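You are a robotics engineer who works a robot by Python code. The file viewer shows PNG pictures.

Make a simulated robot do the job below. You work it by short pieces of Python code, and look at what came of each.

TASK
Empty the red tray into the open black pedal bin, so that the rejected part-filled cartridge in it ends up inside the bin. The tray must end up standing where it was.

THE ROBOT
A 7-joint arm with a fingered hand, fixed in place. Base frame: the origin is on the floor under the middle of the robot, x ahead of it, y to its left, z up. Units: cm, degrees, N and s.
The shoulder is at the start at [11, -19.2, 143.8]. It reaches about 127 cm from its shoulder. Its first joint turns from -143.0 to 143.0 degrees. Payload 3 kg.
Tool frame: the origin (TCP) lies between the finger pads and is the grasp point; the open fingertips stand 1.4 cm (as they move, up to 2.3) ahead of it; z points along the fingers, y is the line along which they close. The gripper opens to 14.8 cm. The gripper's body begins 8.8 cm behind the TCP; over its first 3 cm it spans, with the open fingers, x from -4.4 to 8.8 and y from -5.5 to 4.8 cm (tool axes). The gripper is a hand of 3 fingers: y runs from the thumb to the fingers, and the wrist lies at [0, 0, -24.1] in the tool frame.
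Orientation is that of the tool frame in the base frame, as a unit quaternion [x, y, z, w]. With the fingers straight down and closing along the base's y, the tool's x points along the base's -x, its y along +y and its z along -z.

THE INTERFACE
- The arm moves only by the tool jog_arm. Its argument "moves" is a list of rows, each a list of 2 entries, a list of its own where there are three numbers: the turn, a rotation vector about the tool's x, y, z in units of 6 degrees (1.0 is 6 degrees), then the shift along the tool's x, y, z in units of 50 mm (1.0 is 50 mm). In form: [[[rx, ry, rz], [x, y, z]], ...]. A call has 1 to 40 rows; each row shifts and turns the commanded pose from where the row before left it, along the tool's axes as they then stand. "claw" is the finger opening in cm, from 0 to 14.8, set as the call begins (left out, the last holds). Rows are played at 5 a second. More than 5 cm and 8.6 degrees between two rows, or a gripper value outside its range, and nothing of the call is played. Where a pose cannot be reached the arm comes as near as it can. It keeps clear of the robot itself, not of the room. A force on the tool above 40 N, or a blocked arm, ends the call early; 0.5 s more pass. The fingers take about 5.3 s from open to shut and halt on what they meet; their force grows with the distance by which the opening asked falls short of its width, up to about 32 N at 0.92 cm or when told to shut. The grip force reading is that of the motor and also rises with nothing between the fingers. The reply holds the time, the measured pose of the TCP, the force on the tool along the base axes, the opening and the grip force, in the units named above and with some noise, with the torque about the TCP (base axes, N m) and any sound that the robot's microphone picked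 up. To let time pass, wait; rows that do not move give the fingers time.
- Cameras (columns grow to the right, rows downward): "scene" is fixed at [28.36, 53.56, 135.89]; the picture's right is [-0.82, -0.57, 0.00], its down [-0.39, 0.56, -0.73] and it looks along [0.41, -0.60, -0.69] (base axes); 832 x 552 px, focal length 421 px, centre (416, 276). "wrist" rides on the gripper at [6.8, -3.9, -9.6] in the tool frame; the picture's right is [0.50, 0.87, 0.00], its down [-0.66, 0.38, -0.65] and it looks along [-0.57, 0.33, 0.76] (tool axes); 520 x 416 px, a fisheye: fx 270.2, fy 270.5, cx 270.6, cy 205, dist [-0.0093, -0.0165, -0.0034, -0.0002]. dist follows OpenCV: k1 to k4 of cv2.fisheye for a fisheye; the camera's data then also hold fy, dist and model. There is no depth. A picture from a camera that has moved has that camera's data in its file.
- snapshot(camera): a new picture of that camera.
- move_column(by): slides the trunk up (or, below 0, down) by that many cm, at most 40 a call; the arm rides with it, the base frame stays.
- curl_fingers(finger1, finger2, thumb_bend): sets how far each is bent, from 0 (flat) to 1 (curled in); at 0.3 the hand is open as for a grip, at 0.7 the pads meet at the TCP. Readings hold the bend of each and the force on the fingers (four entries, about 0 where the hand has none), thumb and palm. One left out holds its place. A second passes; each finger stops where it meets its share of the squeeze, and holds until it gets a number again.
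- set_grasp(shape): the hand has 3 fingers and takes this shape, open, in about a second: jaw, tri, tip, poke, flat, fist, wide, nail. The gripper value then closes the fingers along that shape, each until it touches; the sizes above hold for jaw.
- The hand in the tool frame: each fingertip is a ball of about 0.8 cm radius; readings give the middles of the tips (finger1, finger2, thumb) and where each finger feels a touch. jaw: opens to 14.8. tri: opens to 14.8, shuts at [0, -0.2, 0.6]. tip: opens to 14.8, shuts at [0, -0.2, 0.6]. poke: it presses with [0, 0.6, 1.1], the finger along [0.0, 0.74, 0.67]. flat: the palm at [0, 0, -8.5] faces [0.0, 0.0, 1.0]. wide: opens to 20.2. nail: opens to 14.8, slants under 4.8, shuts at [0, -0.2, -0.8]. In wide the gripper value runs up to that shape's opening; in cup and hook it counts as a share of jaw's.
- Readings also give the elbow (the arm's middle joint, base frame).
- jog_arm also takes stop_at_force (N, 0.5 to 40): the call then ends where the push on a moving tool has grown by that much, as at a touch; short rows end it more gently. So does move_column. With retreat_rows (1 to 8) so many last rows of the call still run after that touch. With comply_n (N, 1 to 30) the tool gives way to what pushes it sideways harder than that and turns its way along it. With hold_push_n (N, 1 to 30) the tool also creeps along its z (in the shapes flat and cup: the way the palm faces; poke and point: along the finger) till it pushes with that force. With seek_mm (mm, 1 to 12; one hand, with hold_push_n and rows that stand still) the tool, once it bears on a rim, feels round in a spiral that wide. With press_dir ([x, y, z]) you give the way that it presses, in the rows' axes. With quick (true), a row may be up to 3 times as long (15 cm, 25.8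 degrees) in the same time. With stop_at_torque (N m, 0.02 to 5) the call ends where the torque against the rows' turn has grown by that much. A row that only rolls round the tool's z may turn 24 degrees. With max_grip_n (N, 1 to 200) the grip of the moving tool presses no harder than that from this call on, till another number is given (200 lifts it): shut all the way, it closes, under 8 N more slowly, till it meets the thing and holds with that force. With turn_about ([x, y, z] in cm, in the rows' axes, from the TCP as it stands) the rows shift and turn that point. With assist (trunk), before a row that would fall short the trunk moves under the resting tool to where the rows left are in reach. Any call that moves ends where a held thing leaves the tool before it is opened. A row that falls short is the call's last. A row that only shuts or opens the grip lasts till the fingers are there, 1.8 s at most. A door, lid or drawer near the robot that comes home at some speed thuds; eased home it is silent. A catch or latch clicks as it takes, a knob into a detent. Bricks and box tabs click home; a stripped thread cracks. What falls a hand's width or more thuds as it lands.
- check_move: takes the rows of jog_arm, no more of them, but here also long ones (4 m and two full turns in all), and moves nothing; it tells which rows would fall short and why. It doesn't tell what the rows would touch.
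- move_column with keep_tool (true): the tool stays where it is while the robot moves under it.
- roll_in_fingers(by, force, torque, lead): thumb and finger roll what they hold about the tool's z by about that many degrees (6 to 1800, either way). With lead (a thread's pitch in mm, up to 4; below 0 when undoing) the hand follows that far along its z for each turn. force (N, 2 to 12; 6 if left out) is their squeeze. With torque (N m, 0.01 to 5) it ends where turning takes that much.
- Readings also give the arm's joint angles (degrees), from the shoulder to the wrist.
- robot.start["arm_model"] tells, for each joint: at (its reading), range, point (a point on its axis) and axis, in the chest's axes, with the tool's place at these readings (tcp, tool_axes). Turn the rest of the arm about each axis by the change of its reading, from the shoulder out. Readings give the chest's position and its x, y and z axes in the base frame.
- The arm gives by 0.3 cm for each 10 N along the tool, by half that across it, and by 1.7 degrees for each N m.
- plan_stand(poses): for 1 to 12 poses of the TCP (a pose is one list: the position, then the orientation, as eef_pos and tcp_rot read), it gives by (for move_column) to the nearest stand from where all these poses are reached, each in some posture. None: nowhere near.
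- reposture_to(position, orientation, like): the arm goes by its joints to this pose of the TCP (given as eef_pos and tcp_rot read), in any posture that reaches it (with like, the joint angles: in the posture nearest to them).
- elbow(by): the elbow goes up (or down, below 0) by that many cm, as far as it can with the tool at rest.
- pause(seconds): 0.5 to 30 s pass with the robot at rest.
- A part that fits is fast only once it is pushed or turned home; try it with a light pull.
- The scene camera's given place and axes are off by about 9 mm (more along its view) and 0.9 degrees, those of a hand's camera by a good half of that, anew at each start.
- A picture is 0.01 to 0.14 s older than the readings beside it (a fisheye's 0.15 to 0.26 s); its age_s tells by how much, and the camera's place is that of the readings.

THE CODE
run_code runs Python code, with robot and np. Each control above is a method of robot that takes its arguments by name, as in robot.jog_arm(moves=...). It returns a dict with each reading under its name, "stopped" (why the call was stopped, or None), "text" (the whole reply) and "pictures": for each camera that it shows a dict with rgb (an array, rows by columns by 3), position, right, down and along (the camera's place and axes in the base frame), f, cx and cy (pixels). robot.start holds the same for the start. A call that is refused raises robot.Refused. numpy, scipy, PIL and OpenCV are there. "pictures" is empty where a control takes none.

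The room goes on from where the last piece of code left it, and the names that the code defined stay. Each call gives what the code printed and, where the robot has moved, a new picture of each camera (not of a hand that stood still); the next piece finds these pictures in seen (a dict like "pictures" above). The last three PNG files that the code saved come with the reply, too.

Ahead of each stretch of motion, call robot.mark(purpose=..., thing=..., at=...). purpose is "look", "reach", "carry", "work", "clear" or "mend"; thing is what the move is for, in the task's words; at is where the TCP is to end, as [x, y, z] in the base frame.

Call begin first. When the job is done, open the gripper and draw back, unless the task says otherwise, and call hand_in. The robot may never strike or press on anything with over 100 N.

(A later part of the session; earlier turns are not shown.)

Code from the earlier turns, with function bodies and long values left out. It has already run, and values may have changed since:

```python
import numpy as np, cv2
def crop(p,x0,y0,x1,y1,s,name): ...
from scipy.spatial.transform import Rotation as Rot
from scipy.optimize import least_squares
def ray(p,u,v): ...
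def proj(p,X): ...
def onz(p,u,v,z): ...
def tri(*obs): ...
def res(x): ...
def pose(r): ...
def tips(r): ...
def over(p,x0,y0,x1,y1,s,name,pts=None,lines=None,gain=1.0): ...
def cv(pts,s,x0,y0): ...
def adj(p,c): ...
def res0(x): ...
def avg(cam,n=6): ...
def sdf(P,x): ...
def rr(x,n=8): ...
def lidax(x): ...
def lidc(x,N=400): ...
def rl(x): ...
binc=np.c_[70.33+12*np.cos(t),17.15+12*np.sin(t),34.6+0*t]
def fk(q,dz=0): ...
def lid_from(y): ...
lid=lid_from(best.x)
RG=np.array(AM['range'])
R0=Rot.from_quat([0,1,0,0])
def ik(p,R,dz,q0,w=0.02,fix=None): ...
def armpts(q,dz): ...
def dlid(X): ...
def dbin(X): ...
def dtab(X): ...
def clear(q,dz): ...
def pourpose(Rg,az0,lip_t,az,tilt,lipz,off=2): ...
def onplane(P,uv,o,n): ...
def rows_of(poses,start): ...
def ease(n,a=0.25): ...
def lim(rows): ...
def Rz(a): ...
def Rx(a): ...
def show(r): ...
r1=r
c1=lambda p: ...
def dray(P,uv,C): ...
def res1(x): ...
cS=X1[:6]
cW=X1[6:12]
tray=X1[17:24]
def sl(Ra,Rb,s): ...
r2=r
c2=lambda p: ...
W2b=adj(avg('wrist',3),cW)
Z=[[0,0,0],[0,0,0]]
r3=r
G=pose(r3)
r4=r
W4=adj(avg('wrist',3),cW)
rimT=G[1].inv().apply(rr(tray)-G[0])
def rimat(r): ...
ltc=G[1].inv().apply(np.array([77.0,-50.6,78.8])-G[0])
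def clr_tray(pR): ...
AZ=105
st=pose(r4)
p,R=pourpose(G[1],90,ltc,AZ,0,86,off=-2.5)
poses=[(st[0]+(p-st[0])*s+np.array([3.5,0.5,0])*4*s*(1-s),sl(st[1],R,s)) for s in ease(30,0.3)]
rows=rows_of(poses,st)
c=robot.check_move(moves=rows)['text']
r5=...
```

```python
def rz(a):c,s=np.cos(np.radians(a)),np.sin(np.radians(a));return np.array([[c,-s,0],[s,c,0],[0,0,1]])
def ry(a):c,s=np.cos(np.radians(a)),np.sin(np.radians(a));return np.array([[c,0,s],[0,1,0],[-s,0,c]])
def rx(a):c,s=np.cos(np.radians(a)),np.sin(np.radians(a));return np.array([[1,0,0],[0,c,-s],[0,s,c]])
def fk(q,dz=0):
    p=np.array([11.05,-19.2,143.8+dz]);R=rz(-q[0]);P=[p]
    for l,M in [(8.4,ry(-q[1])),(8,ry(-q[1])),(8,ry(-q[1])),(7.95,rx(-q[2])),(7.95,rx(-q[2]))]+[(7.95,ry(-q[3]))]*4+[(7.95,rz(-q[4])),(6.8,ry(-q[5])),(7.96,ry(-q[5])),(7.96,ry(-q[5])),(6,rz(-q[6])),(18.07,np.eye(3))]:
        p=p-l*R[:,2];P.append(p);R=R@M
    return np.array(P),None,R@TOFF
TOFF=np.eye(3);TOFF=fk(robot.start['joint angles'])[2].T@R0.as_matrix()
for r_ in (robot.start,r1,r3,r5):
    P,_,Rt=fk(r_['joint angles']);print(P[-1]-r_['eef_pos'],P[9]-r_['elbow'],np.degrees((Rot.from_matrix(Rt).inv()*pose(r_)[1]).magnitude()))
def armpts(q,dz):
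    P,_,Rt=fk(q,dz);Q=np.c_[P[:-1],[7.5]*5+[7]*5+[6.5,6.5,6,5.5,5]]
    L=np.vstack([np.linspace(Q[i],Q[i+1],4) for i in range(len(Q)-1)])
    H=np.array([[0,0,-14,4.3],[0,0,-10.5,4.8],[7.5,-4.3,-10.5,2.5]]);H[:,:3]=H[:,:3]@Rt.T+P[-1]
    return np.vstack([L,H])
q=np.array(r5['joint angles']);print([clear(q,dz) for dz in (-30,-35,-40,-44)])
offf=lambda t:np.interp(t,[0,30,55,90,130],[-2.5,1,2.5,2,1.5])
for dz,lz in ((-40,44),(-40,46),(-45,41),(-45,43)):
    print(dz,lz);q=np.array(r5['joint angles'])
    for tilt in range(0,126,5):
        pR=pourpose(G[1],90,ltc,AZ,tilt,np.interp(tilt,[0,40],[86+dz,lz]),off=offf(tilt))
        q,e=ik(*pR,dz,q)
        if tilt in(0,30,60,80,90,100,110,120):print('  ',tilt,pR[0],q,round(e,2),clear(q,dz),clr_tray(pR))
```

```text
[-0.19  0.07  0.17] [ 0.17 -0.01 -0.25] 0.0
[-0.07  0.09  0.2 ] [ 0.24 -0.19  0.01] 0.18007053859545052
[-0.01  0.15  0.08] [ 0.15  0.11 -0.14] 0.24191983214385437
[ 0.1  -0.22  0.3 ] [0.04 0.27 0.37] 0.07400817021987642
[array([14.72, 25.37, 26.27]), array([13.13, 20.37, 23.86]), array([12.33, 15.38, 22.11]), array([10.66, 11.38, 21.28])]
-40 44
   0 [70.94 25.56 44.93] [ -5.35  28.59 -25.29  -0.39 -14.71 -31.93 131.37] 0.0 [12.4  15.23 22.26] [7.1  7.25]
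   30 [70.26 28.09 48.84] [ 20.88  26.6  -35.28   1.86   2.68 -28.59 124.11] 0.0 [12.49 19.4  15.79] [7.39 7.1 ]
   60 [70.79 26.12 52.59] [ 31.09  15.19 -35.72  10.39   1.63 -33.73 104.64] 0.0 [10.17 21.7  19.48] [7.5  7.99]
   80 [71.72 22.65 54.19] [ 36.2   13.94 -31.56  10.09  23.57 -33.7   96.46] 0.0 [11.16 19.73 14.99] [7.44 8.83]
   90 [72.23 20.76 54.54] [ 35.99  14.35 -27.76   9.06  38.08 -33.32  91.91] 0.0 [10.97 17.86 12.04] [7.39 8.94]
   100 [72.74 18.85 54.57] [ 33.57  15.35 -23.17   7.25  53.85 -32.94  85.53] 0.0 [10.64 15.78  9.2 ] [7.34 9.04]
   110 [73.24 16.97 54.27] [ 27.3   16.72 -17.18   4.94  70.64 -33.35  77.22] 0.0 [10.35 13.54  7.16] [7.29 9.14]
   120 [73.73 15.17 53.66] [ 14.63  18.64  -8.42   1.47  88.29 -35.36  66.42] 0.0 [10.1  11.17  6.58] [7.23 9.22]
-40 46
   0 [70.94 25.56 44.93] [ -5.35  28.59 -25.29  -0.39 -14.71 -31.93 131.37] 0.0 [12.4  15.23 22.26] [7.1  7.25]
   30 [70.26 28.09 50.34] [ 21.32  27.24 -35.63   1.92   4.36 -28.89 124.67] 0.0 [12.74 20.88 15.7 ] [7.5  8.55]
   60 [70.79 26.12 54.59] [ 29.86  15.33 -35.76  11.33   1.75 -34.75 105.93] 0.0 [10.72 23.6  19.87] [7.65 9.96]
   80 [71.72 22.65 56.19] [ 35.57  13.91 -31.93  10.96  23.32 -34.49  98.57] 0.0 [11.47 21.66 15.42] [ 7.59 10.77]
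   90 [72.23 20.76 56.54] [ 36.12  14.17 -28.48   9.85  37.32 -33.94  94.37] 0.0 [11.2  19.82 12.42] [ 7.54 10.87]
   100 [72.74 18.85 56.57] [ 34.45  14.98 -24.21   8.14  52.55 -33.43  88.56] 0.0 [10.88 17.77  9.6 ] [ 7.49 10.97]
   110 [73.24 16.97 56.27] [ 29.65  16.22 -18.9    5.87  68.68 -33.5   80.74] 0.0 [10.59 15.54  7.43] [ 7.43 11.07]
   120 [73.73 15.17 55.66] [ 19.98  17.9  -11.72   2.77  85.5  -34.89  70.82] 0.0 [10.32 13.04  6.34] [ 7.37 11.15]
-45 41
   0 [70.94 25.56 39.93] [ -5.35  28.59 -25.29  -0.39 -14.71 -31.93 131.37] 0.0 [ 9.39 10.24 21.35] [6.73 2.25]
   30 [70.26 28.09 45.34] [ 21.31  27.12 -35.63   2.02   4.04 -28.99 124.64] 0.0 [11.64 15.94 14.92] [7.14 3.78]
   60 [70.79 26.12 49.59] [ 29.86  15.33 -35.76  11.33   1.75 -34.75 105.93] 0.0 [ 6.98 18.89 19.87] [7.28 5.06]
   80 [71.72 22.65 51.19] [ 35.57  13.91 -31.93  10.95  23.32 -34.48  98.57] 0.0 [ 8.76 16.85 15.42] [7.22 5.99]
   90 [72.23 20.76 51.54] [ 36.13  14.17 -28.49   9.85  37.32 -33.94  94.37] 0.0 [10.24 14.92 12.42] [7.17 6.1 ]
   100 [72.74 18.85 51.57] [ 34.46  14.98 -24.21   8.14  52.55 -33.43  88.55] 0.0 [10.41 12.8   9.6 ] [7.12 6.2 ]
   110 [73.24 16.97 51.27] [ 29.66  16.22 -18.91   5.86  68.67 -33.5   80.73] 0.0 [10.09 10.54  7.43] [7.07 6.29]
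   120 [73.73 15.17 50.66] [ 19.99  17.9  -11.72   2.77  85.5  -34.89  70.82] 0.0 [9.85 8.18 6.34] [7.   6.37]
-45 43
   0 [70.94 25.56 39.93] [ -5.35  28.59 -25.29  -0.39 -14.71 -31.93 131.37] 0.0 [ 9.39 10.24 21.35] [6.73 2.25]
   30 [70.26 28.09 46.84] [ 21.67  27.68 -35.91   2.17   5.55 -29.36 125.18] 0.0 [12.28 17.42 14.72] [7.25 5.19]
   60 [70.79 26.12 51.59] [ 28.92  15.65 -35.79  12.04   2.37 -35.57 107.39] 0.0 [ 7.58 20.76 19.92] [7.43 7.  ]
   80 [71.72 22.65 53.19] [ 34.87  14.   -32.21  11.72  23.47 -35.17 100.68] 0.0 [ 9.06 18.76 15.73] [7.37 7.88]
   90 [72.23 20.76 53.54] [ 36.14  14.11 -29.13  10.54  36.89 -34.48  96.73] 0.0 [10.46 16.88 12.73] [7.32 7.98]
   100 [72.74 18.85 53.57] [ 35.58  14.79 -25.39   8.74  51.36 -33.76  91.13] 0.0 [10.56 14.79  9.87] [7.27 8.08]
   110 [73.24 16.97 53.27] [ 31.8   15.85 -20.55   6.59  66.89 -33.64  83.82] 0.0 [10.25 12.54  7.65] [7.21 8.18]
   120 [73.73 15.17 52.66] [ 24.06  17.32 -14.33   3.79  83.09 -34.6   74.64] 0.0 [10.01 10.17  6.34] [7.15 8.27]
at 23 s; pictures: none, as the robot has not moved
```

```python
r=robot.move_column(by=-40);show(r);r6=r
st=pose(r6)
def pourpath(ts,lz,z0): return [pourpose(G[1],90,ltc,AZ,t,np.interp(t,[0,40],[z0,lz]),off=offf(t)) for t in ts]
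z0=(st[0]+st[1].apply(ltc))[2]
for lz in (39,40,41,42,43,44):
    rows=rows_of(pourpath(np.arange(5,131,5),lz,z0),st);print(lz,robot.check_move(moves=rows)['text'].split('\n')[0])
W6=adj(avg('wrist',3),cW);S6=adj(avg('scene',3),cS)
over(S6,250,260,480,525,4,'a.png',lines=[rimat(r),binc,lidc(lid)],gain=1.3)
```

```text
time: 28.4
eef_pos: [70.93, 25.5, 44.95]
tcp_rot: [0.983, 0.126, 0.016, 0.13]
contact_force: [-0.1, -0.7, -1.0]
ft_torque: [0.05, 0.03, 0.0]
width: 0.59
finger_force: 32.1
shape: jaw
bend: [0.71, 0.71, 0.68]
finger forces: [0.1, 0.0, 0.0, 0.0, 29.8, 0.0]
fingertips: [[0.62, 0.36, 0.43], [-0.37, 0.37, 0.35], [-0.05, -0.89, 0.33]]
touch: [-, -, [0.0, -0.34, 0.45]]
joint angles: [-4.9, 28.8, -25.6, -0.5, -14.0, -31.9, 131.5]
elbow: [53.81, 12.6, 81.2]
trunk travel left (down, up): [-15.6, 73.4]
chest position: [0.28, -0.03, 95.17]
chest axes: [[1.0, 0.0, -0.002], [0.0, 1.0, 0.0], [0.002, 0.0, 1.0]]
39 would fall short: row 24, 25, 26 (row 24: the arm can't take that pose from this posture; short by 0.6 cm and 3.0 degrees; the last pose is in reach with the trunk moved by -10.0 cm; with assist the robot looks for a place from which the rows are in reach)
40 would fall short: row 24, 25, 26 (row 24: joint 6 at its end (1 is at the shoulder); short by 0.3 cm and 2.0 degrees; the last pose is in reach with the trunk moved by -10.0 cm; with assist the robot looks for a place from which the rows are in reach)
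41 would fall short: row 25, 26 (row 25: joint 6 at its end (1 is at the shoulder); short by 1.0 cm and 5.0 degrees; the last pose is in reach with the trunk moved by -10.0 cm; with assist the robot looks for a place from which the rows are in reach)
42 would fall short: row 25, 26 (row 25: joint 6 at its end (1 is at the shoulder); short by 0.6 cm and 3.0 degrees; the last pose is in reach with the trunk moved by -5.0 cm; with assist the robot looks for a place from which the rows are in reach)
43 would fall short: row 26 (row 26: joint 6 at its end (1 is at the shoulder); short by 1.0 cm and 5.0 degrees; the last pose is in reach with the trunk moved by -5.0 cm; with assist the robot looks for a place from which the rows are in reach)
44 would fall short: row 26 (row 26: joint 6 at its end (1 is at the shoulder); short by 0.9 cm and 5.0 degrees; the last pose is in reach with the trunk moved by -5.0 cm; with assist the robot looks for a place from which the rows are in reach)
at 28 s; pictures: scene, wrist, a.png
```

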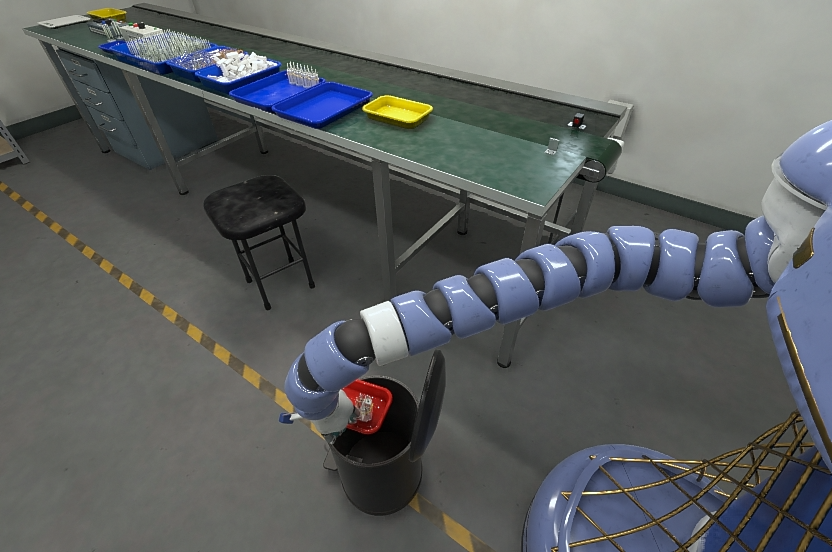

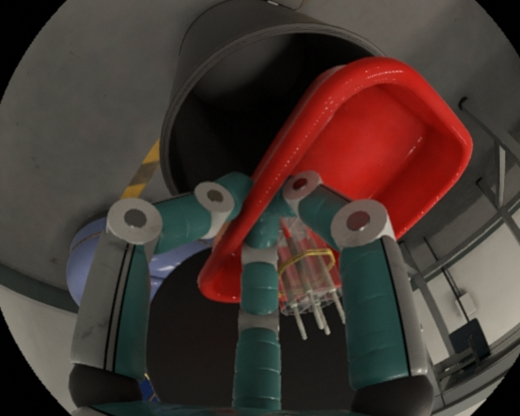

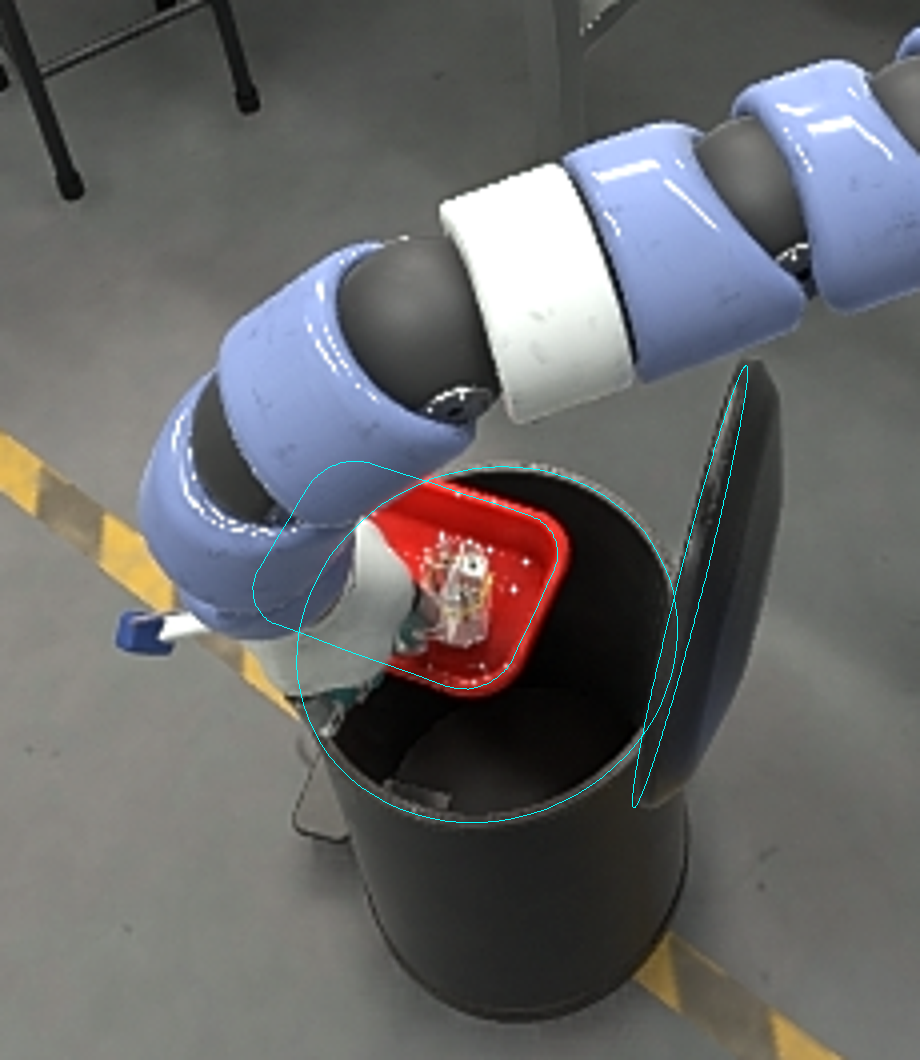

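```python
LZ=41.5
qq=np.array(r6['joint angles'])
for t,pR in zip(range(10,121,10),pourpath(range(10,121,10),LZ,z0)):
    qq,e=ik(*pR,-40,qq);out=[]
    for sgn in (1,-1):
        q=qq.copy();nprev=None
        for k in range(25):
            def F(q):
                P,_,Rt=fk(q,-40);return np.r_[P[-1],30*cv2.Rodrigues(Rt@pR[1].as_matrix().T)[0].ravel()]
            J=np.array([(F(q+0.01*np.eye(7)[i])-F(q))/0.01 for i in range(7)]).T;n_=np.linalg.svd(J)[2][-1]
            n_=n_*sgn*np.sign(n_[4]) if nprev is None else n_*np.sign(n_@nprev)
            nprev=n_;q,e2=ik(*pR,-40,q+4*n_)
            if e2>0.1 or (np.minimum(q-RG[:,0],RG[:,1]-q)<0.05).any():break
            out.append(np.r_[clear(q,-40),q])
    o=np.array(out);print(t,qq,clear(qq,-40),'worst',o[:,:3].min(0) if len(o) else None,len(o),clr_tray(pR))
```

```text
10 [  4.11  28.37 -29.36   0.16  -8.18 -30.49 130.1 ] [12.43 16.31 19.4 ] worst [ 6.34 16.31 19.35] 21 [7.16 6.8 ]
20 [ 12.65  27.44 -32.49   0.95  -3.11 -29.24 127.43] [12.39 17.09 17.35] worst [ 5.44 17.09 17.42] 20 [7.21 6.07]
30 [ 20.23  25.82 -34.75   1.81   0.63 -28.22 123.37] [12.29 17.55 15.98] worst [ 4.97 17.55 15.82] 23 [7.26 5.31]
40 [ 26.11  20.84 -36.     5.14  -3.89 -29.93 116.13] [11.13 17.78 17.01] worst [ 3.93 17.78 18.12] 11 [7.24 4.62]
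50 [ 28.78  17.   -36.     8.19  -4.18 -31.85 108.72] [ 9.6  18.78 19.07] worst [ 3.51 18.78 20.32] 11 [7.3  5.03]
60 [ 33.26  15.45 -35.73   8.65   2.61 -31.98 103.38] [ 9.74 19.36 18.38] worst [ 3.87 19.36 19.25] 25 [7.32 5.54]
70 [ 36.09  14.43 -34.06   8.97  11.99 -32.35  98.33] [10.1  18.86 16.76] worst [ 5.54 18.86 12.71] 28 [7.29 6.16]
80 [ 37.16  14.27 -31.08   8.68  24.53 -32.43  93.7 ] [10.87 17.33 14.17] worst [ 7.46 17.33  6.  ] 50 [7.25 6.46]
90 [ 35.84  14.81 -26.85   7.78  39.51 -32.33  88.5 ] [10.78 15.41 11.32] worst [ 9.45 15.41  4.38] 50 [7.21 6.57]
100 [ 31.6   15.88 -21.45   6.19  56.07 -32.39  81.7 ] [10.45 13.3   8.75] worst [10.45 13.3   3.68] 50 [7.16 6.67]
110 [ 23.21  17.41 -14.45   3.74  73.64 -33.28  72.63] [10.13 11.04  6.99] worst [10.13 11.04  4.29] 49 [7.1  6.76]
120 [  1.59  19.95  -0.69  -0.87  93.69 -36.81  59.54] [9.88 8.68 8.1 ] worst [9.89 8.68 8.02] 50 [7.04 6.84]
at 28 s; pictures: none, as the robot has not moved
```

```python
st=pose(r6);poses=pourpath(105*ease(32,0.2),LZ,z0);rows=rows_of(poses,st)
c=robot.check_move(moves=rows)['text'];print(lim(rows),c)
if c.startswith('every row'):
    robot.mark(purpose='work',thing='red tray',at=[float(v) for v in poses[-1][0]])
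    r=robot.jog_arm(moves=rows);show(r);r7=r
    print(clear(np.array(r['joint angles']),r['chest position'][2]-135.3))
    W7=adj(avg('wrist',3),cW);S7=adj(avg('scene',6),cS)
    over(S7,300,335,470,525,5,'a.png',gain=2.0)
```

```text
(np.float64(4.097560975609781), np.float64(0.8154347600293166)) every row is in reach
fingertips at the last pose, as now bent (base frame): [[73.4, 18.5, 51.6], [72.5, 18.2, 51.6], [72.8, 18.3, 52.9]]
time: 36.0
eef_pos: [72.98, 17.99, 51.89]
tcp_rot: [0.704, 0.091, -0.095, -0.698]
contact_force: [-0.4, -0.9, -1.2]
ft_torque: [-0.02, 0.01, 0.0]
width: 0.58
finger_force: 32.3
shape: jaw
bend: [0.71, 0.71, 0.68]
finger forces: [0.1, 0.0, 0.1, 0.0, 28.9, 0.0]
fingertips: [[0.62, 0.36, 0.43], [-0.37, 0.37, 0.35], [-0.05, -0.89, 0.33]]
touch: [-, -, [-0.02, -0.34, 0.46]]
joint angles: [29.9, 17.1, -19.3, 4.1, 64.1, -32.2, 76.0]
elbow: [57.06, -19.91, 58.63]
joints allow a turn about the tool's z of: [130.0, -250.0]
trunk travel left (down, up): [-15.6, 73.4]
chest position: [0.27, -0.11, 95.43]
chest axes: [[1.0, 0.0, -0.002], [0.0, 1.0, 0.0012], [0.002, -0.0012, 1.0]]
heard: thud
[10.28 12.34  7.22]
at 36 s; pictures: scene, wrist, a.png
```

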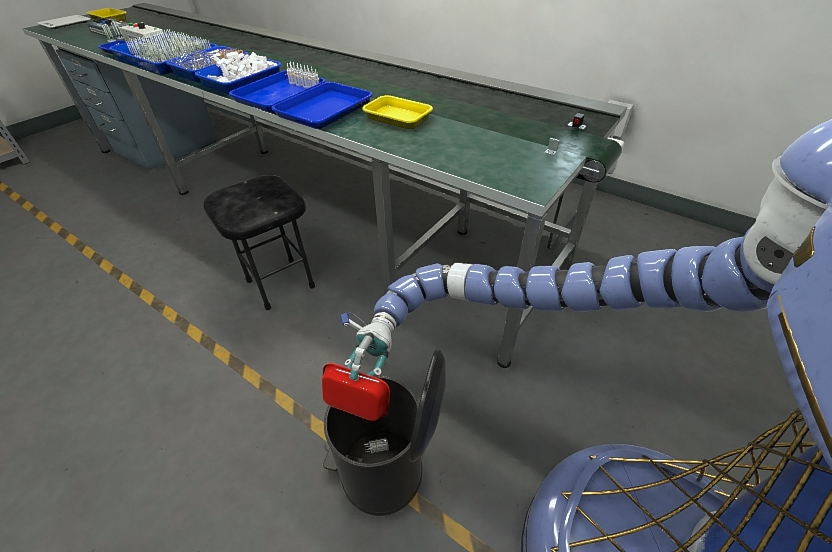

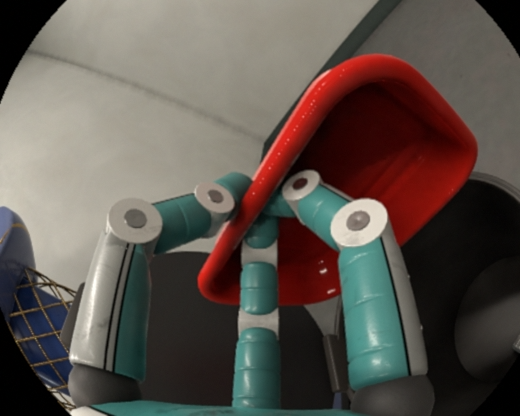

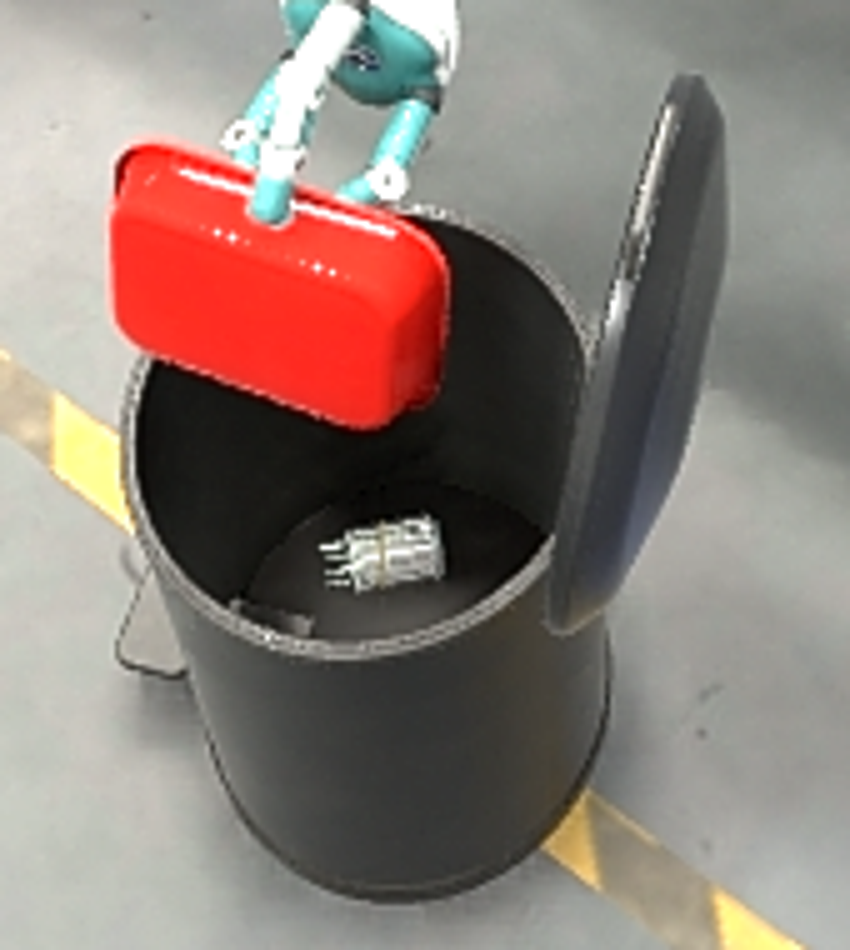

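```python
def worst(qq,pR,dz,N=15):
    out=[clear(qq,dz)]
    for sgn in (1,-1):
        q=qq.copy();nprev=None
        for k in range(N):
            def F(q):
                P,_,Rt=fk(q,dz);return np.r_[P[-1],30*cv2.Rodrigues(Rt@pR[1].as_matrix().T)[0].ravel()]
            J=np.array([(F(q+0.01*np.eye(7)[i])-F(q))/0.01 for i in range(7)]).T;n_=np.linalg.svd(J)[2][-1]
            n_=n_*sgn if nprev is None else n_*np.sign(n_@nprev)
            nprev=n_;q,e2=ik(*pR,dz,q+4*n_)
            if e2>0.1:break
            out.append(clear(q,dz))
    return np.min(out,0)
st=pose(r7)
for pe in ([80,2,47],[78,8,47]):
    pe=np.array(pe,float)
    poses=[(st[0]+(pe-st[0])*s,sl(st[1],G[1],s)) for s in ease(20,0.25)]
    rows=rows_of(poses,st);print(pe,lim(rows),robot.check_move(moves=rows)['text'].split('\n')[0])
    q=np.array(r7['joint angles'])
    for i,pR in enumerate(poses):
        q,e=ik(*pR,-40,q)
        if i%2:print('  ',q,round(e,2),clear(q,-40),worst(q,pR,-40),clr_tray(pR))
    print('rise',[clear(q,dz)[2].round(1) for dz in (-40,-35,-30,-20)])
```

```text
[80.  2. 47.] (np.float64(7.032661446859974), np.float64(1.2089896608325508)) every row is in reach
   [ 31.56  16.63 -20.35   5.01  59.86 -32.31  78.97] 0.0 [10.33 12.52  7.31] [10.33 12.52  3.27] [7.08 6.45]
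   [ 37.81  16.04 -24.55   6.1   47.17 -32.32  85.06] 0.0 [10.48 13.62  7.2 ] [10.48 13.62  2.07] [6.92 5.83]
   [ 44.52  15.76 -30.11   6.95  29.16 -32.64  92.49] 0.0 [11.   15.37  7.52] [11.   15.37  1.65] [6.66 4.82]
   [ 47.47  16.17 -34.3    7.35  13.31 -33.16  98.93] 0.0 [11.74 16.98  8.54] [11.74 16.98  2.63] [6.39 4.79]
   [ 44.13  16.14 -36.     9.23  -2.32 -35.21 103.67] 0.0 [12.48 18.18 11.53] [12.48 18.18 11.53] [6.31 5.14]
   [ 37.54  16.67 -35.94  10.81 -16.12 -37.11 106.3 ] 0.0 [13.15 18.84 14.75] [13.15 18.84 14.68] [6.97 7.04]
   [ 33.26  18.49 -35.73   9.85 -25.3  -37.4  110.72] 0.0 [13.7  18.92 15.66] [12.73 18.92 15.23] [7.82 9.47]
   [ 28.15  20.55 -34.32   8.24 -31.28 -37.52 115.76] 0.0 [14.14 18.42 15.7 ] [11.78 18.42 11.36] [ 8.61 10.08]
   [ 23.85  21.8  -32.67   7.11 -34.41 -37.64 118.84] 0.0 [13.51 17.83 15.85] [10.97 17.83 12.73] [9.17 9.98]
   [ 22.18  22.16 -31.97   6.74 -35.47 -37.69 119.76] 0.0 [13.18 17.59 16.  ] [10.66 17.59 13.22] [ 9.38 10.01]
rise [np.float64(16.0), np.float64(16.5), np.float64(18.0), np.float64(23.3)]
[78.  8. 47.] (np.float64(7.032661446859974), np.float64(0.8135316698062751)) every row is in reach
   [ 31.61  16.61 -20.46   4.99  59.75 -32.25  78.96] 0.0 [10.33 12.53  7.4 ] [10.33 12.53  3.35] [7.09 6.44]
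   [ 37.36  15.77 -24.66   6.38  46.62 -32.32  85.54] 0.0 [10.44 13.62  7.79] [10.44 13.62  2.39] [6.94 5.88]
   [ 44.03  15.3  -30.62   7.17  27.69 -32.51  93.1 ] 0.0 [10.81 15.3   8.68] [10.81 15.3   2.4 ] [6.7  5.04]
   [ 45.96  15.3  -34.85   7.96  10.56 -33.27  99.88] 0.0 [11.31 16.82 10.59] [10.94 16.82  7.47] [6.45 4.81]
   [ 40.02  15.02 -36.    10.58  -5.82 -35.78 104.4 ] 0.0 [11.85 17.94 14.72] [11.29 17.94 14.72] [6.25 4.82]
   [ 33.1   16.05 -35.86  11.62 -18.34 -37.24 108.01] 0.0 [12.38 18.58 17.56] [11.2  18.58 17.4 ] [6.14 5.76]
   [ 28.66  18.29 -35.48  10.18 -25.97 -37.38 113.97] 0.0 [12.88 18.67 17.69] [10.82 18.67 16.94] [6.4  7.47]
   [ 22.3   20.67 -33.42   8.47 -30.37 -37.7  119.91] 0.0 [12.34 18.2  17.5 ] [10.36 18.2  13.21] [6.88 9.03]
   [ 17.19  22.2  -31.31   7.14 -32.15 -37.88 123.57] 0.0 [11.85 17.62 17.46] [10.01 17.62 14.76] [7.19 9.34]
   [ 15.18  22.66 -30.42   6.7  -32.75 -37.96 124.65] 0.0 [11.63 17.37 17.62] [ 9.87 17.37 15.28] [7.3  9.32]
rise [np.float64(17.6), np.float64(18.3), np.float64(19.8), np.float64(25.0)]
at 36 s; pictures: scene, wrist
```

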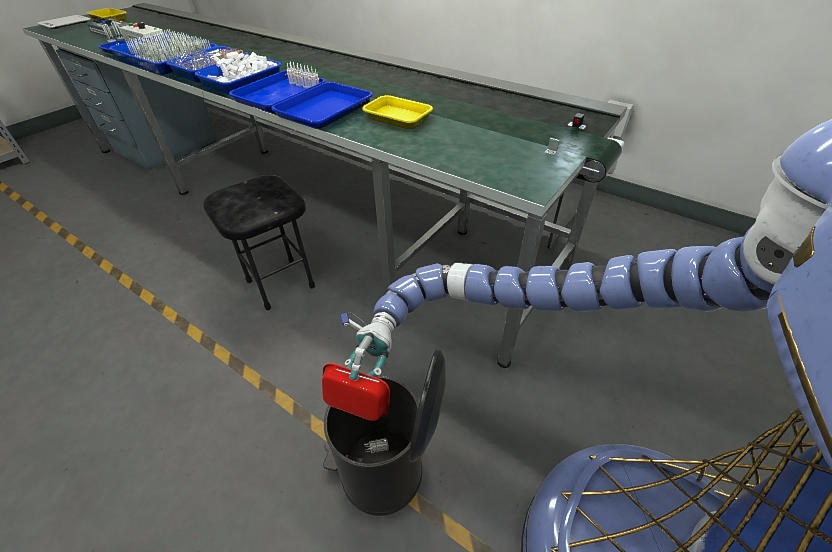

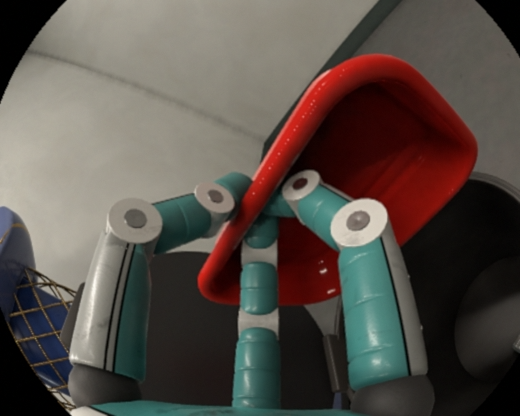

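```python
pe=np.array([79,5,46.0]);st=pose(r7)
poses=[(st[0]+(pe-st[0])*np.array([s**1.5,s*s,s**1.5]),sl(st[1],G[1],s)) for s in ease(22,0.25)]
rows=rows_of(poses,st);c=robot.check_move(moves=rows)['text'];print(lim(rows),c,np.min([clr_tray(p) for p in poses],0))
if c.startswith('every row'):
    robot.mark(purpose='carry',thing='red tray',at=[float(v) for v in G[0]])
    r=robot.jog_arm(moves=rows);show(r);r8=r
    q=np.array(r['joint angles']);cl=np.min([clear(q,dz) for dz in range(-40,1,4)],0);print(cl)
    if r['stopped'] is None and cl.min()>5:
        r=robot.move_column(by=40);show(r);r9=r
    W9=adj(avg('wrist',4),cW)
    over(W9,100,0,520,416,2,'a.png',lines=[rimat(r)])
```

```text
(np.float64(6.375764498526907), np.float64(1.4811152965477727)) every row is in reach
fingertips at the last pose, as now bent (base frame): [[79.6, 4.5, 45.8], [78.6, 4.5, 45.8], [79.0, 5.8, 45.4]] [6.34 5.15]
time: 41.0
eef_pos: [79.02, 5.04, 45.82]
tcp_rot: [0.992, -0.001, -0.001, 0.129]
contact_force: [-0.3, -0.4, -0.7]
ft_torque: [0.02, 0.0, 0.0]
width: 0.59
finger_force: 31.9
shape: jaw
bend: [0.71, 0.71, 0.68]
finger forces: [0.0, 0.1, 0.1, 0.1, 29.6, 0.0]
fingertips: [[0.62, 0.36, 0.43], [-0.37, 0.37, 0.35], [-0.05, -0.89, 0.33]]
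touch: [-, -, [0.04, -0.47, 0.46]]
joint angles: [22.5, 25.8, -32.4, 2.5, -22.9, -34.7, 129.1]
elbow: [58.49, -3.3, 79.28]
joints allow a turn about the tool's z of: [50.0, -300.0]
trunk travel left (down, up): [-15.6, 73.4]
chest position: [0.29, -0.07, 95.43]
chest axes: [[1.0, 0.0, -0.0022], [0.0, 1.0, 0.0007], [0.0022, -0.0007, 1.0]]
[13.73 16.33 14.43]
time: 46.5
eef_pos: [79.1, 4.92, 85.84]
tcp_rot: [0.992, -0.001, 0.0, 0.129]
contact_force: [-0.4, 0.1, -0.2]
ft_torque: [0.04, 0.03, 0.01]
width: 0.59
finger_force: 32.5
shape: jaw
bend: [0.71, 0.71, 0.68]
finger forces: [0.0, 0.0, 0.0, 0.1, 29.8, 0.1]
fingertips: [[0.62, 0.36, 0.43], [-0.37, 0.37, 0.35], [-0.05, -0.89, 0.33]]
touch: [-, -, [0.06, -0.45, 0.44]]
joint angles: [22.7, 25.9, -32.5, 2.5, -22.8, -34.7, 129.1]
elbow: [58.48, -3.48, 119.14]
trunk travel left (down, up): [-55.6, 33.4]
chest position: [0.35, -0.05, 135.12]
chest axes: [[1.0, 0.0, -0.0022], [0.0, 1.0, 0.0008], [0.0022, -0.0008, 1.0]]
at 46 s; pictures: scene, wrist, a.png
```

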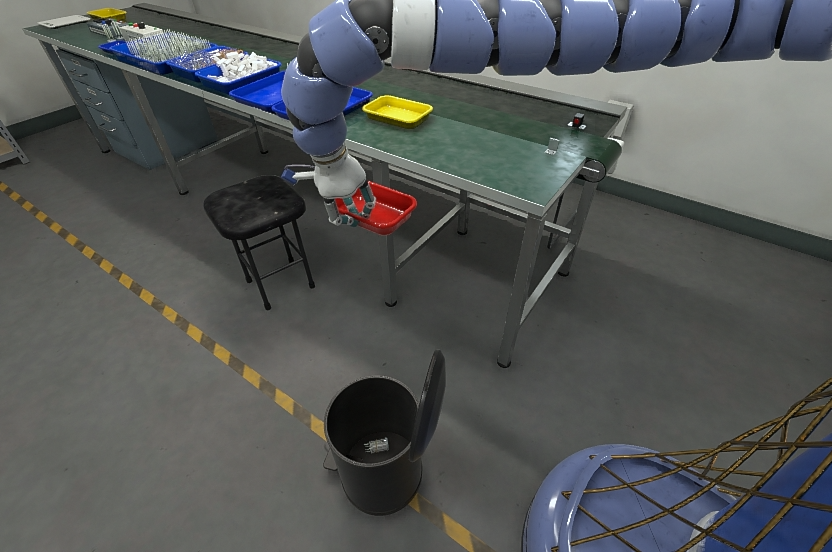

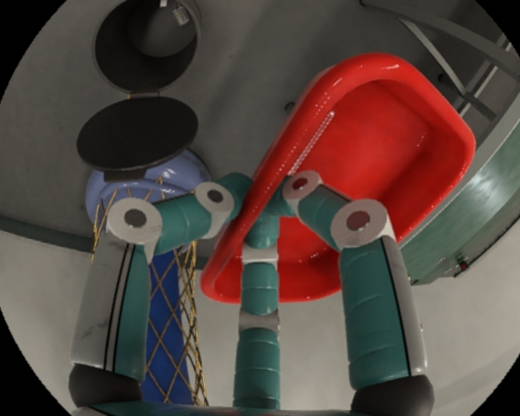

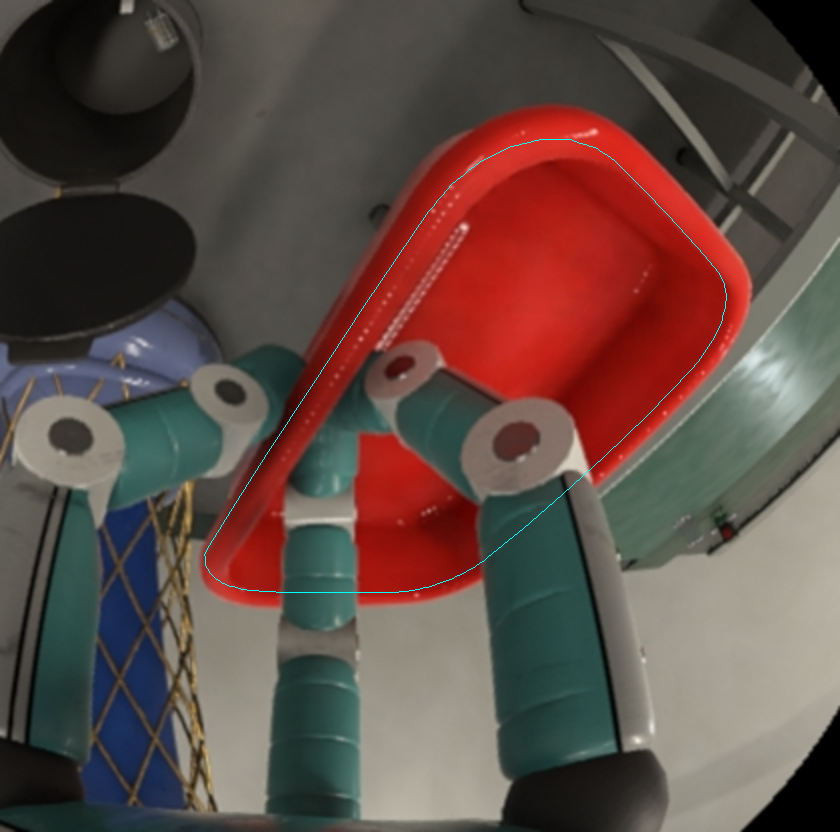

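```python
def outline(P):
    a=P['rgb'].astype(float);m=((a[...,0]>2.0*a[...,1])&(a[...,0]>60)).astype(np.uint8)
    pts=[]
    for v in list(range(62,165,8))+list(range(258,296,5)):
        i=np.where(m[v,190:])[0]
        if len(i):pts.append((190+i[0]-.5,v))
    for v in range(62,236,8):
        i=np.where(m[v,:490])[0]
        if len(i):pts.append((i[-1]+.5,v))
    for u in list(range(210,236,5))+list(range(284,332,6)):
        i=np.where(m[:320,u])[0]
        if len(i):pts.append((u,i[-1]+.5))
    return pts
def fitpose(P,pR):
    pts=outline(P)
    def rs(x):
        C=pR[0]+pR[1].apply(Rot.from_rotvec(np.radians(x[3:])).apply(rimT)+x[:3])
        return [(dray(P,q,C)-0.45)/0.05 for q in pts]+list(x[:3]/0.4)+list(x[3:]/4)
    return least_squares(rs,np.zeros(6)+1e-2,loss='soft_l1')
f2=fitpose(W2b,pose(r2));f4=fitpose(W4,pose(r4));f9=fitpose(W9,pose(r9))
for f in (f2,f4,f9):print(f.x,G[1].apply(f.x[:3]),G[1].apply(f.x[3:]),f.cost,len(f.fun))
x=f9.x;pR=pose(r9)
over(W9,100,0,520,416,2,'a.png',lines=[pR[0]+pR[1].apply(Rot.from_rotvec(np.radians(x[3:])).apply(rimT)+x[:3])])
```

```text
[  0.42  -0.62  -3.84  17.33  25.16 -23.55] [0.43 1.61 3.55] [ 17.2  -18.22  29.33] 130.3411949788209 63
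[-0.14  0.09 -0.27  1.56  1.98 -1.41] [-0.14 -0.02  0.29] [ 1.55 -1.55  1.88] 199.0589298814018 63
[ 0.09  0.13 -0.16  0.37  0.4  -2.07] [ 0.09 -0.08  0.19] [0.37 0.15 2.1 ] 10.481845484248138 63
at 46 s; pictures: a.png
```

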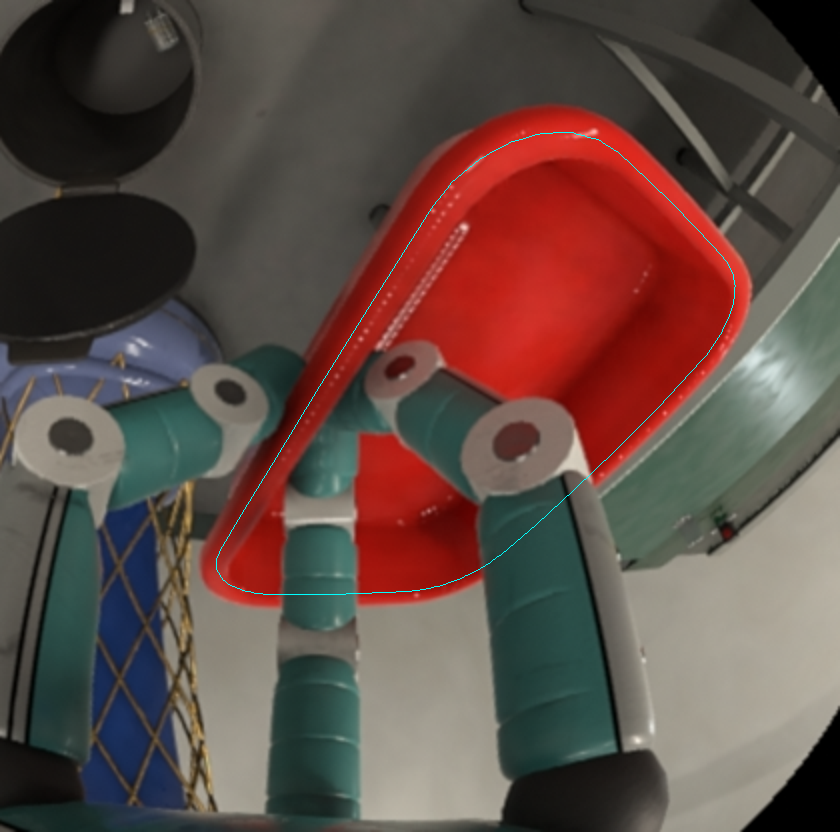

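```python
Rp=G[1]*Rot.from_rotvec(np.radians(x[3:])).inv();pp=G[0]-Rp.apply(x[:3]);print(pp)
st=pose(r9)
def bez(C,s):
    t=np.linspace(0,1,400)[:,None];B=(1-t)**3*C[0]+3*(1-t)**2*t*C[1]+3*(1-t)*t*t*C[2]+t**3*C[3]
    L=np.r_[0,np.cumsum(np.linalg.norm(np.diff(B,axis=0),axis=1))];return np.array([np.interp(s*L[-1],L,B[:,i]) for i in range(3)])
C=[st[0],np.r_[pp[0],-25,85],pp+[0,0,6],pp+[0,0,1.3]]
poses=[(bez(C,s),sl(st[1],Rp,s)) for s in ease(22,0.35)]
rows=rows_of(poses,st);c=robot.check_move(moves=rows)['text'];print(lim(rows),c)
if c.startswith('every row'):
    robot.mark(purpose='carry',thing='red tray',at=[float(v) for v in pp])
    r=robot.jog_arm(moves=rows);show(r)
    if r['stopped'] is None:
        st=pose(r);pe=pp-[0,0,0.35]
        r=robot.jog_arm(moves=rows_of([(st[0]+(pe-st[0])*s,sl(st[1],Rp,s)) for s in (0.2,0.4,0.55,0.68,0.78,0.86,0.93,1)],st),stop_at_force=3);show(r)
    r10=r
    W10=adj(avg('wrist',3),cW);S10=adj(avg('scene',4),cS)
    over(W10,100,0,520,416,2,'a.png',lines=[rr(tray)])
    over(S10,425,105,525,185,10,'c.png',lines=[rr(tray)])
```

```text
[ 79.79 -39.98  77.54]
(np.float64(0.17100496564212336), np.float64(3.266413690385066)) every row is in reach
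fingertips at the last pose, as now bent (base frame): [[80.2, -40.4, 78.9], [79.2, -40.4, 78.9], [79.6, -39.1, 78.5]]
time: 52.9
eef_pos: [79.6, -39.98, 79.15]
tcp_rot: [0.99, -0.021, 0.0, 0.136]
contact_force: [-0.3, -0.3, -0.5]
ft_torque: [0.03, 0.0, 0.03]
width: 0.59
finger_force: 31.5
shape: jaw
bend: [0.71, 0.71, 0.68]
finger forces: [0.1, 0.0, 0.0, 0.1, 29.8, 0.0]
fingertips: [[0.62, 0.36, 0.43], [-0.37, 0.37, 0.35], [-0.05, -0.89, 0.33]]
touch: [-, -, [0.01, -0.35, 0.47]]
joint angles: [39.3, 14.1, -25.6, 15.5, -54.6, -35.7, 71.1]
elbow: [54.59, -22.58, 104.17]
joints allow a turn about the tool's z of: [100.0, -250.0]
trunk travel left (down, up): [-55.6, 33.4]
chest position: [0.28, -0.21, 135.31]
chest axes: [[1.0, 0.0, -0.002], [0.0, 1.0, 0.0017], [0.002, -0.0017, 1.0]]
time: 55.4
eef_pos: [79.83, -39.81, 77.36]
tcp_rot: [0.99, -0.021, -0.001, 0.138]
contact_force: [-1.5, -0.2, 2.2]
ft_torque: [0.03, 0.01, -0.02]
width: 0.59
finger_force: 31.5
shape: jaw
bend: [0.71, 0.71, 0.68]
finger forces: [0.0, 0.0, 0.1, 0.1, 29.4, 0.1]
fingertips: [[0.62, 0.36, 0.43], [-0.37, 0.37, 0.35], [-0.05, -0.89, 0.33]]
touch: [-, -, [0.03, -0.34, 0.49]]
joint angles: [39.3, 14.0, -25.0, 14.9, -53.1, -35.1, 72.7]
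elbow: [55.03, -23.21, 103.66]
joints allow a turn about the tool's z of: [100.0, -260.0]
trunk travel left (down, up): [-55.6, 33.4]
chest position: [0.25, -0.19, 135.31]
chest axes: [[1.0, -0.0001, -0.0017], [0.0001, 1.0, 0.0016], [0.0017, -0.0016, 1.0]]
stopped in row 8: the force on the tool changed by as much as was asked; the commanded pose now lies on the row's line, as far along as the tool got
at 55 s; pictures: scene, wrist, a.png, c.png
```

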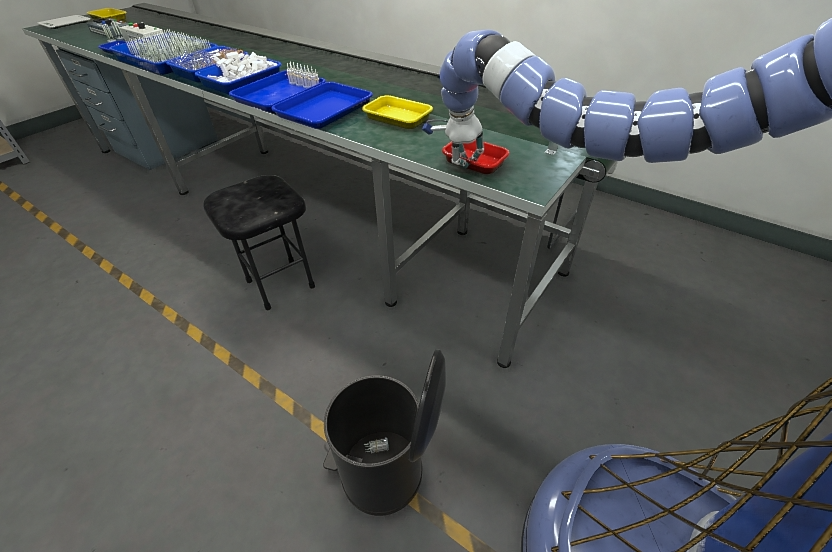

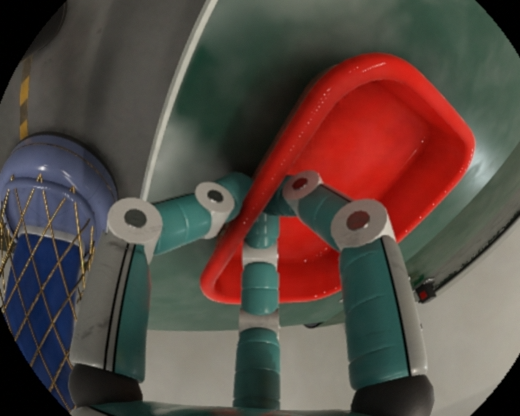

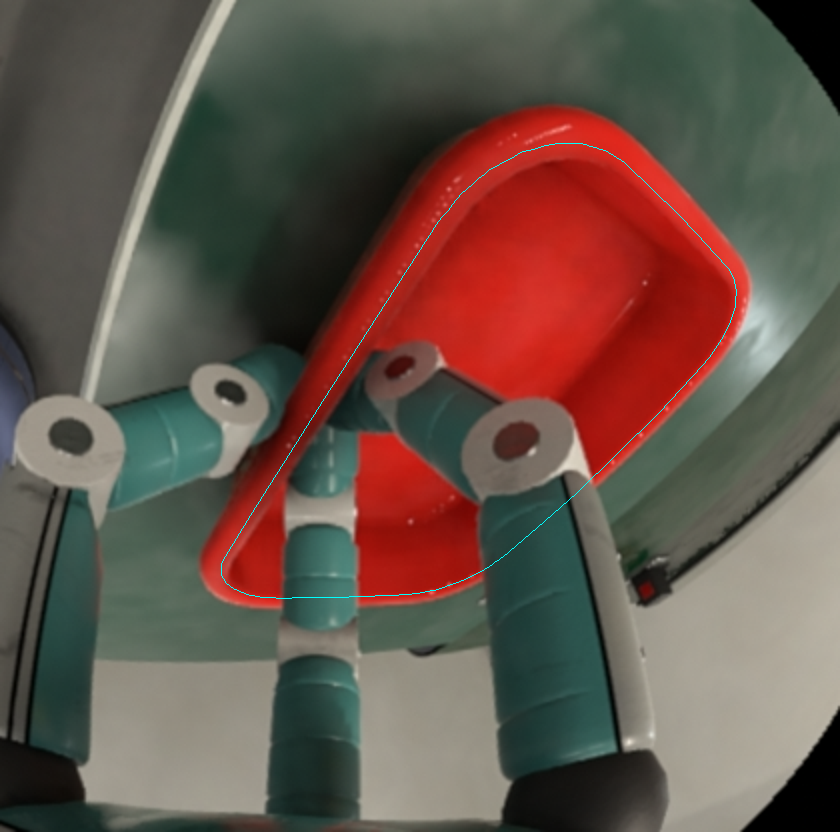

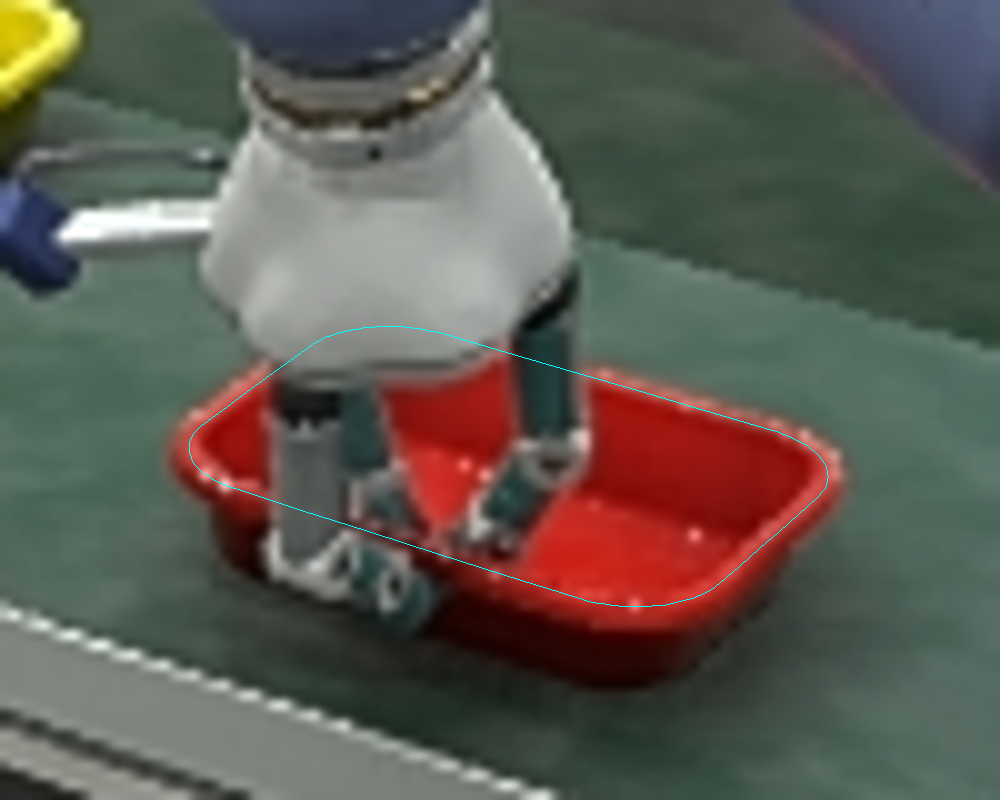

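```python
st=pose(r10);pe=st[0]-13*st[1].apply([0,0,1])
robot.mark(purpose='clear',thing='red tray',at=[float(v) for v in pe])
r=robot.jog_arm(moves=[Z],claw=3.4);show(r)
if r['width']>3 and r['stopped'] is None:
    st=pose(r);rows=rows_of([(st[0]+(pe-st[0])*s,st[1]) for s in ease(13,0.25)],st)
    c=robot.check_move(moves=rows)['text'];print(c)
    if c.startswith('every row'):
        r=robot.jog_arm(moves=rows,claw=10);show(r)
r11=r
W11=adj(avg('wrist',3),cW);S11=adj(avg('scene',6),cS)
over(W11,100,0,520,416,2,'a.png',lines=[rr(tray)])
over(S11,300,335,470,525,5,'b.png',lines=[lidc(lid),binc],gain=1.8)
over(S11,425,105,525,185,10,'c.png',lines=[rr(tray)])
```

```text
time: 56.5
eef_pos: [79.83, -39.84, 77.32]
tcp_rot: [0.99, -0.021, -0.001, 0.138]
contact_force: [0.3, 0.0, -1.0]
mean force: [-0.13, -0.06, 0.95]
ft_torque: [0.03, -0.02, 0.0]
width: 3.4
finger_force: 0.1
shape: jaw
bend: [0.61, 0.61, 0.61]
finger forces: [0.0, 0.0, 0.0, 0.0, 0.0, 0.1]
fingertips: [[2.14, 1.18, 0.64], [-2.16, 1.29, 0.53], [0.02, -2.56, 0.61]]
joint angles: [39.2, 14.0, -24.9, 14.9, -53.1, -35.1, 72.6]
elbow: [55.33, -22.71, 103.76]
joints allow a turn about the tool's z of: [100.0, -260.0]
trunk travel left (down, up): [-55.6, 33.4]
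chest position: [0.28, -0.2, 135.31]
chest axes: [[1.0, 0.0, -0.0019], [0.0, 1.0, 0.0016], [0.0019, -0.0016, 1.0]]
every row is in reach
fingertips at the last pose, as now bent (base frame): [[81.9, -37.8, 89.7], [77.6, -37.7, 89.7], [80.0, -34.1, 88.7]]
time: 59.6
eef_pos: [79.85, -36.35, 90.01]
tcp_rot: [0.99, -0.024, -0.002, 0.137]
contact_force: [-0.1, 0.4, -0.3]
ft_torque: [-0.01, 0.02, -0.03]
width: 10.02
finger_force: 0.0
shape: jaw
bend: [0.43, 0.43, 0.43]
finger forces: [0.1, 0.1, 0.0, 0.0, 0.0, 0.0]
fingertips: [[5.02, 2.91, 0.56], [-5.02, 2.81, 0.57], [-0.04, -5.77, 0.56]]
joint angles: [39.2, 15.8, -31.0, 16.6, -63.1, -39.5, 69.6]
elbow: [56.44, -19.8, 111.25]
joints allow a turn about the tool's z of: [100.0, -240.0]
trunk travel left (down, up): [-55.6, 33.4]
chest position: [0.3, -0.17, 135.31]
chest axes: [[1.0, 0.0, -0.0019], [0.0, 1.0, 0.0015], [0.0019, -0.0015, 1.0]]
at 60 s; pictures: scene, wrist, a.png, b.png, c.png
```

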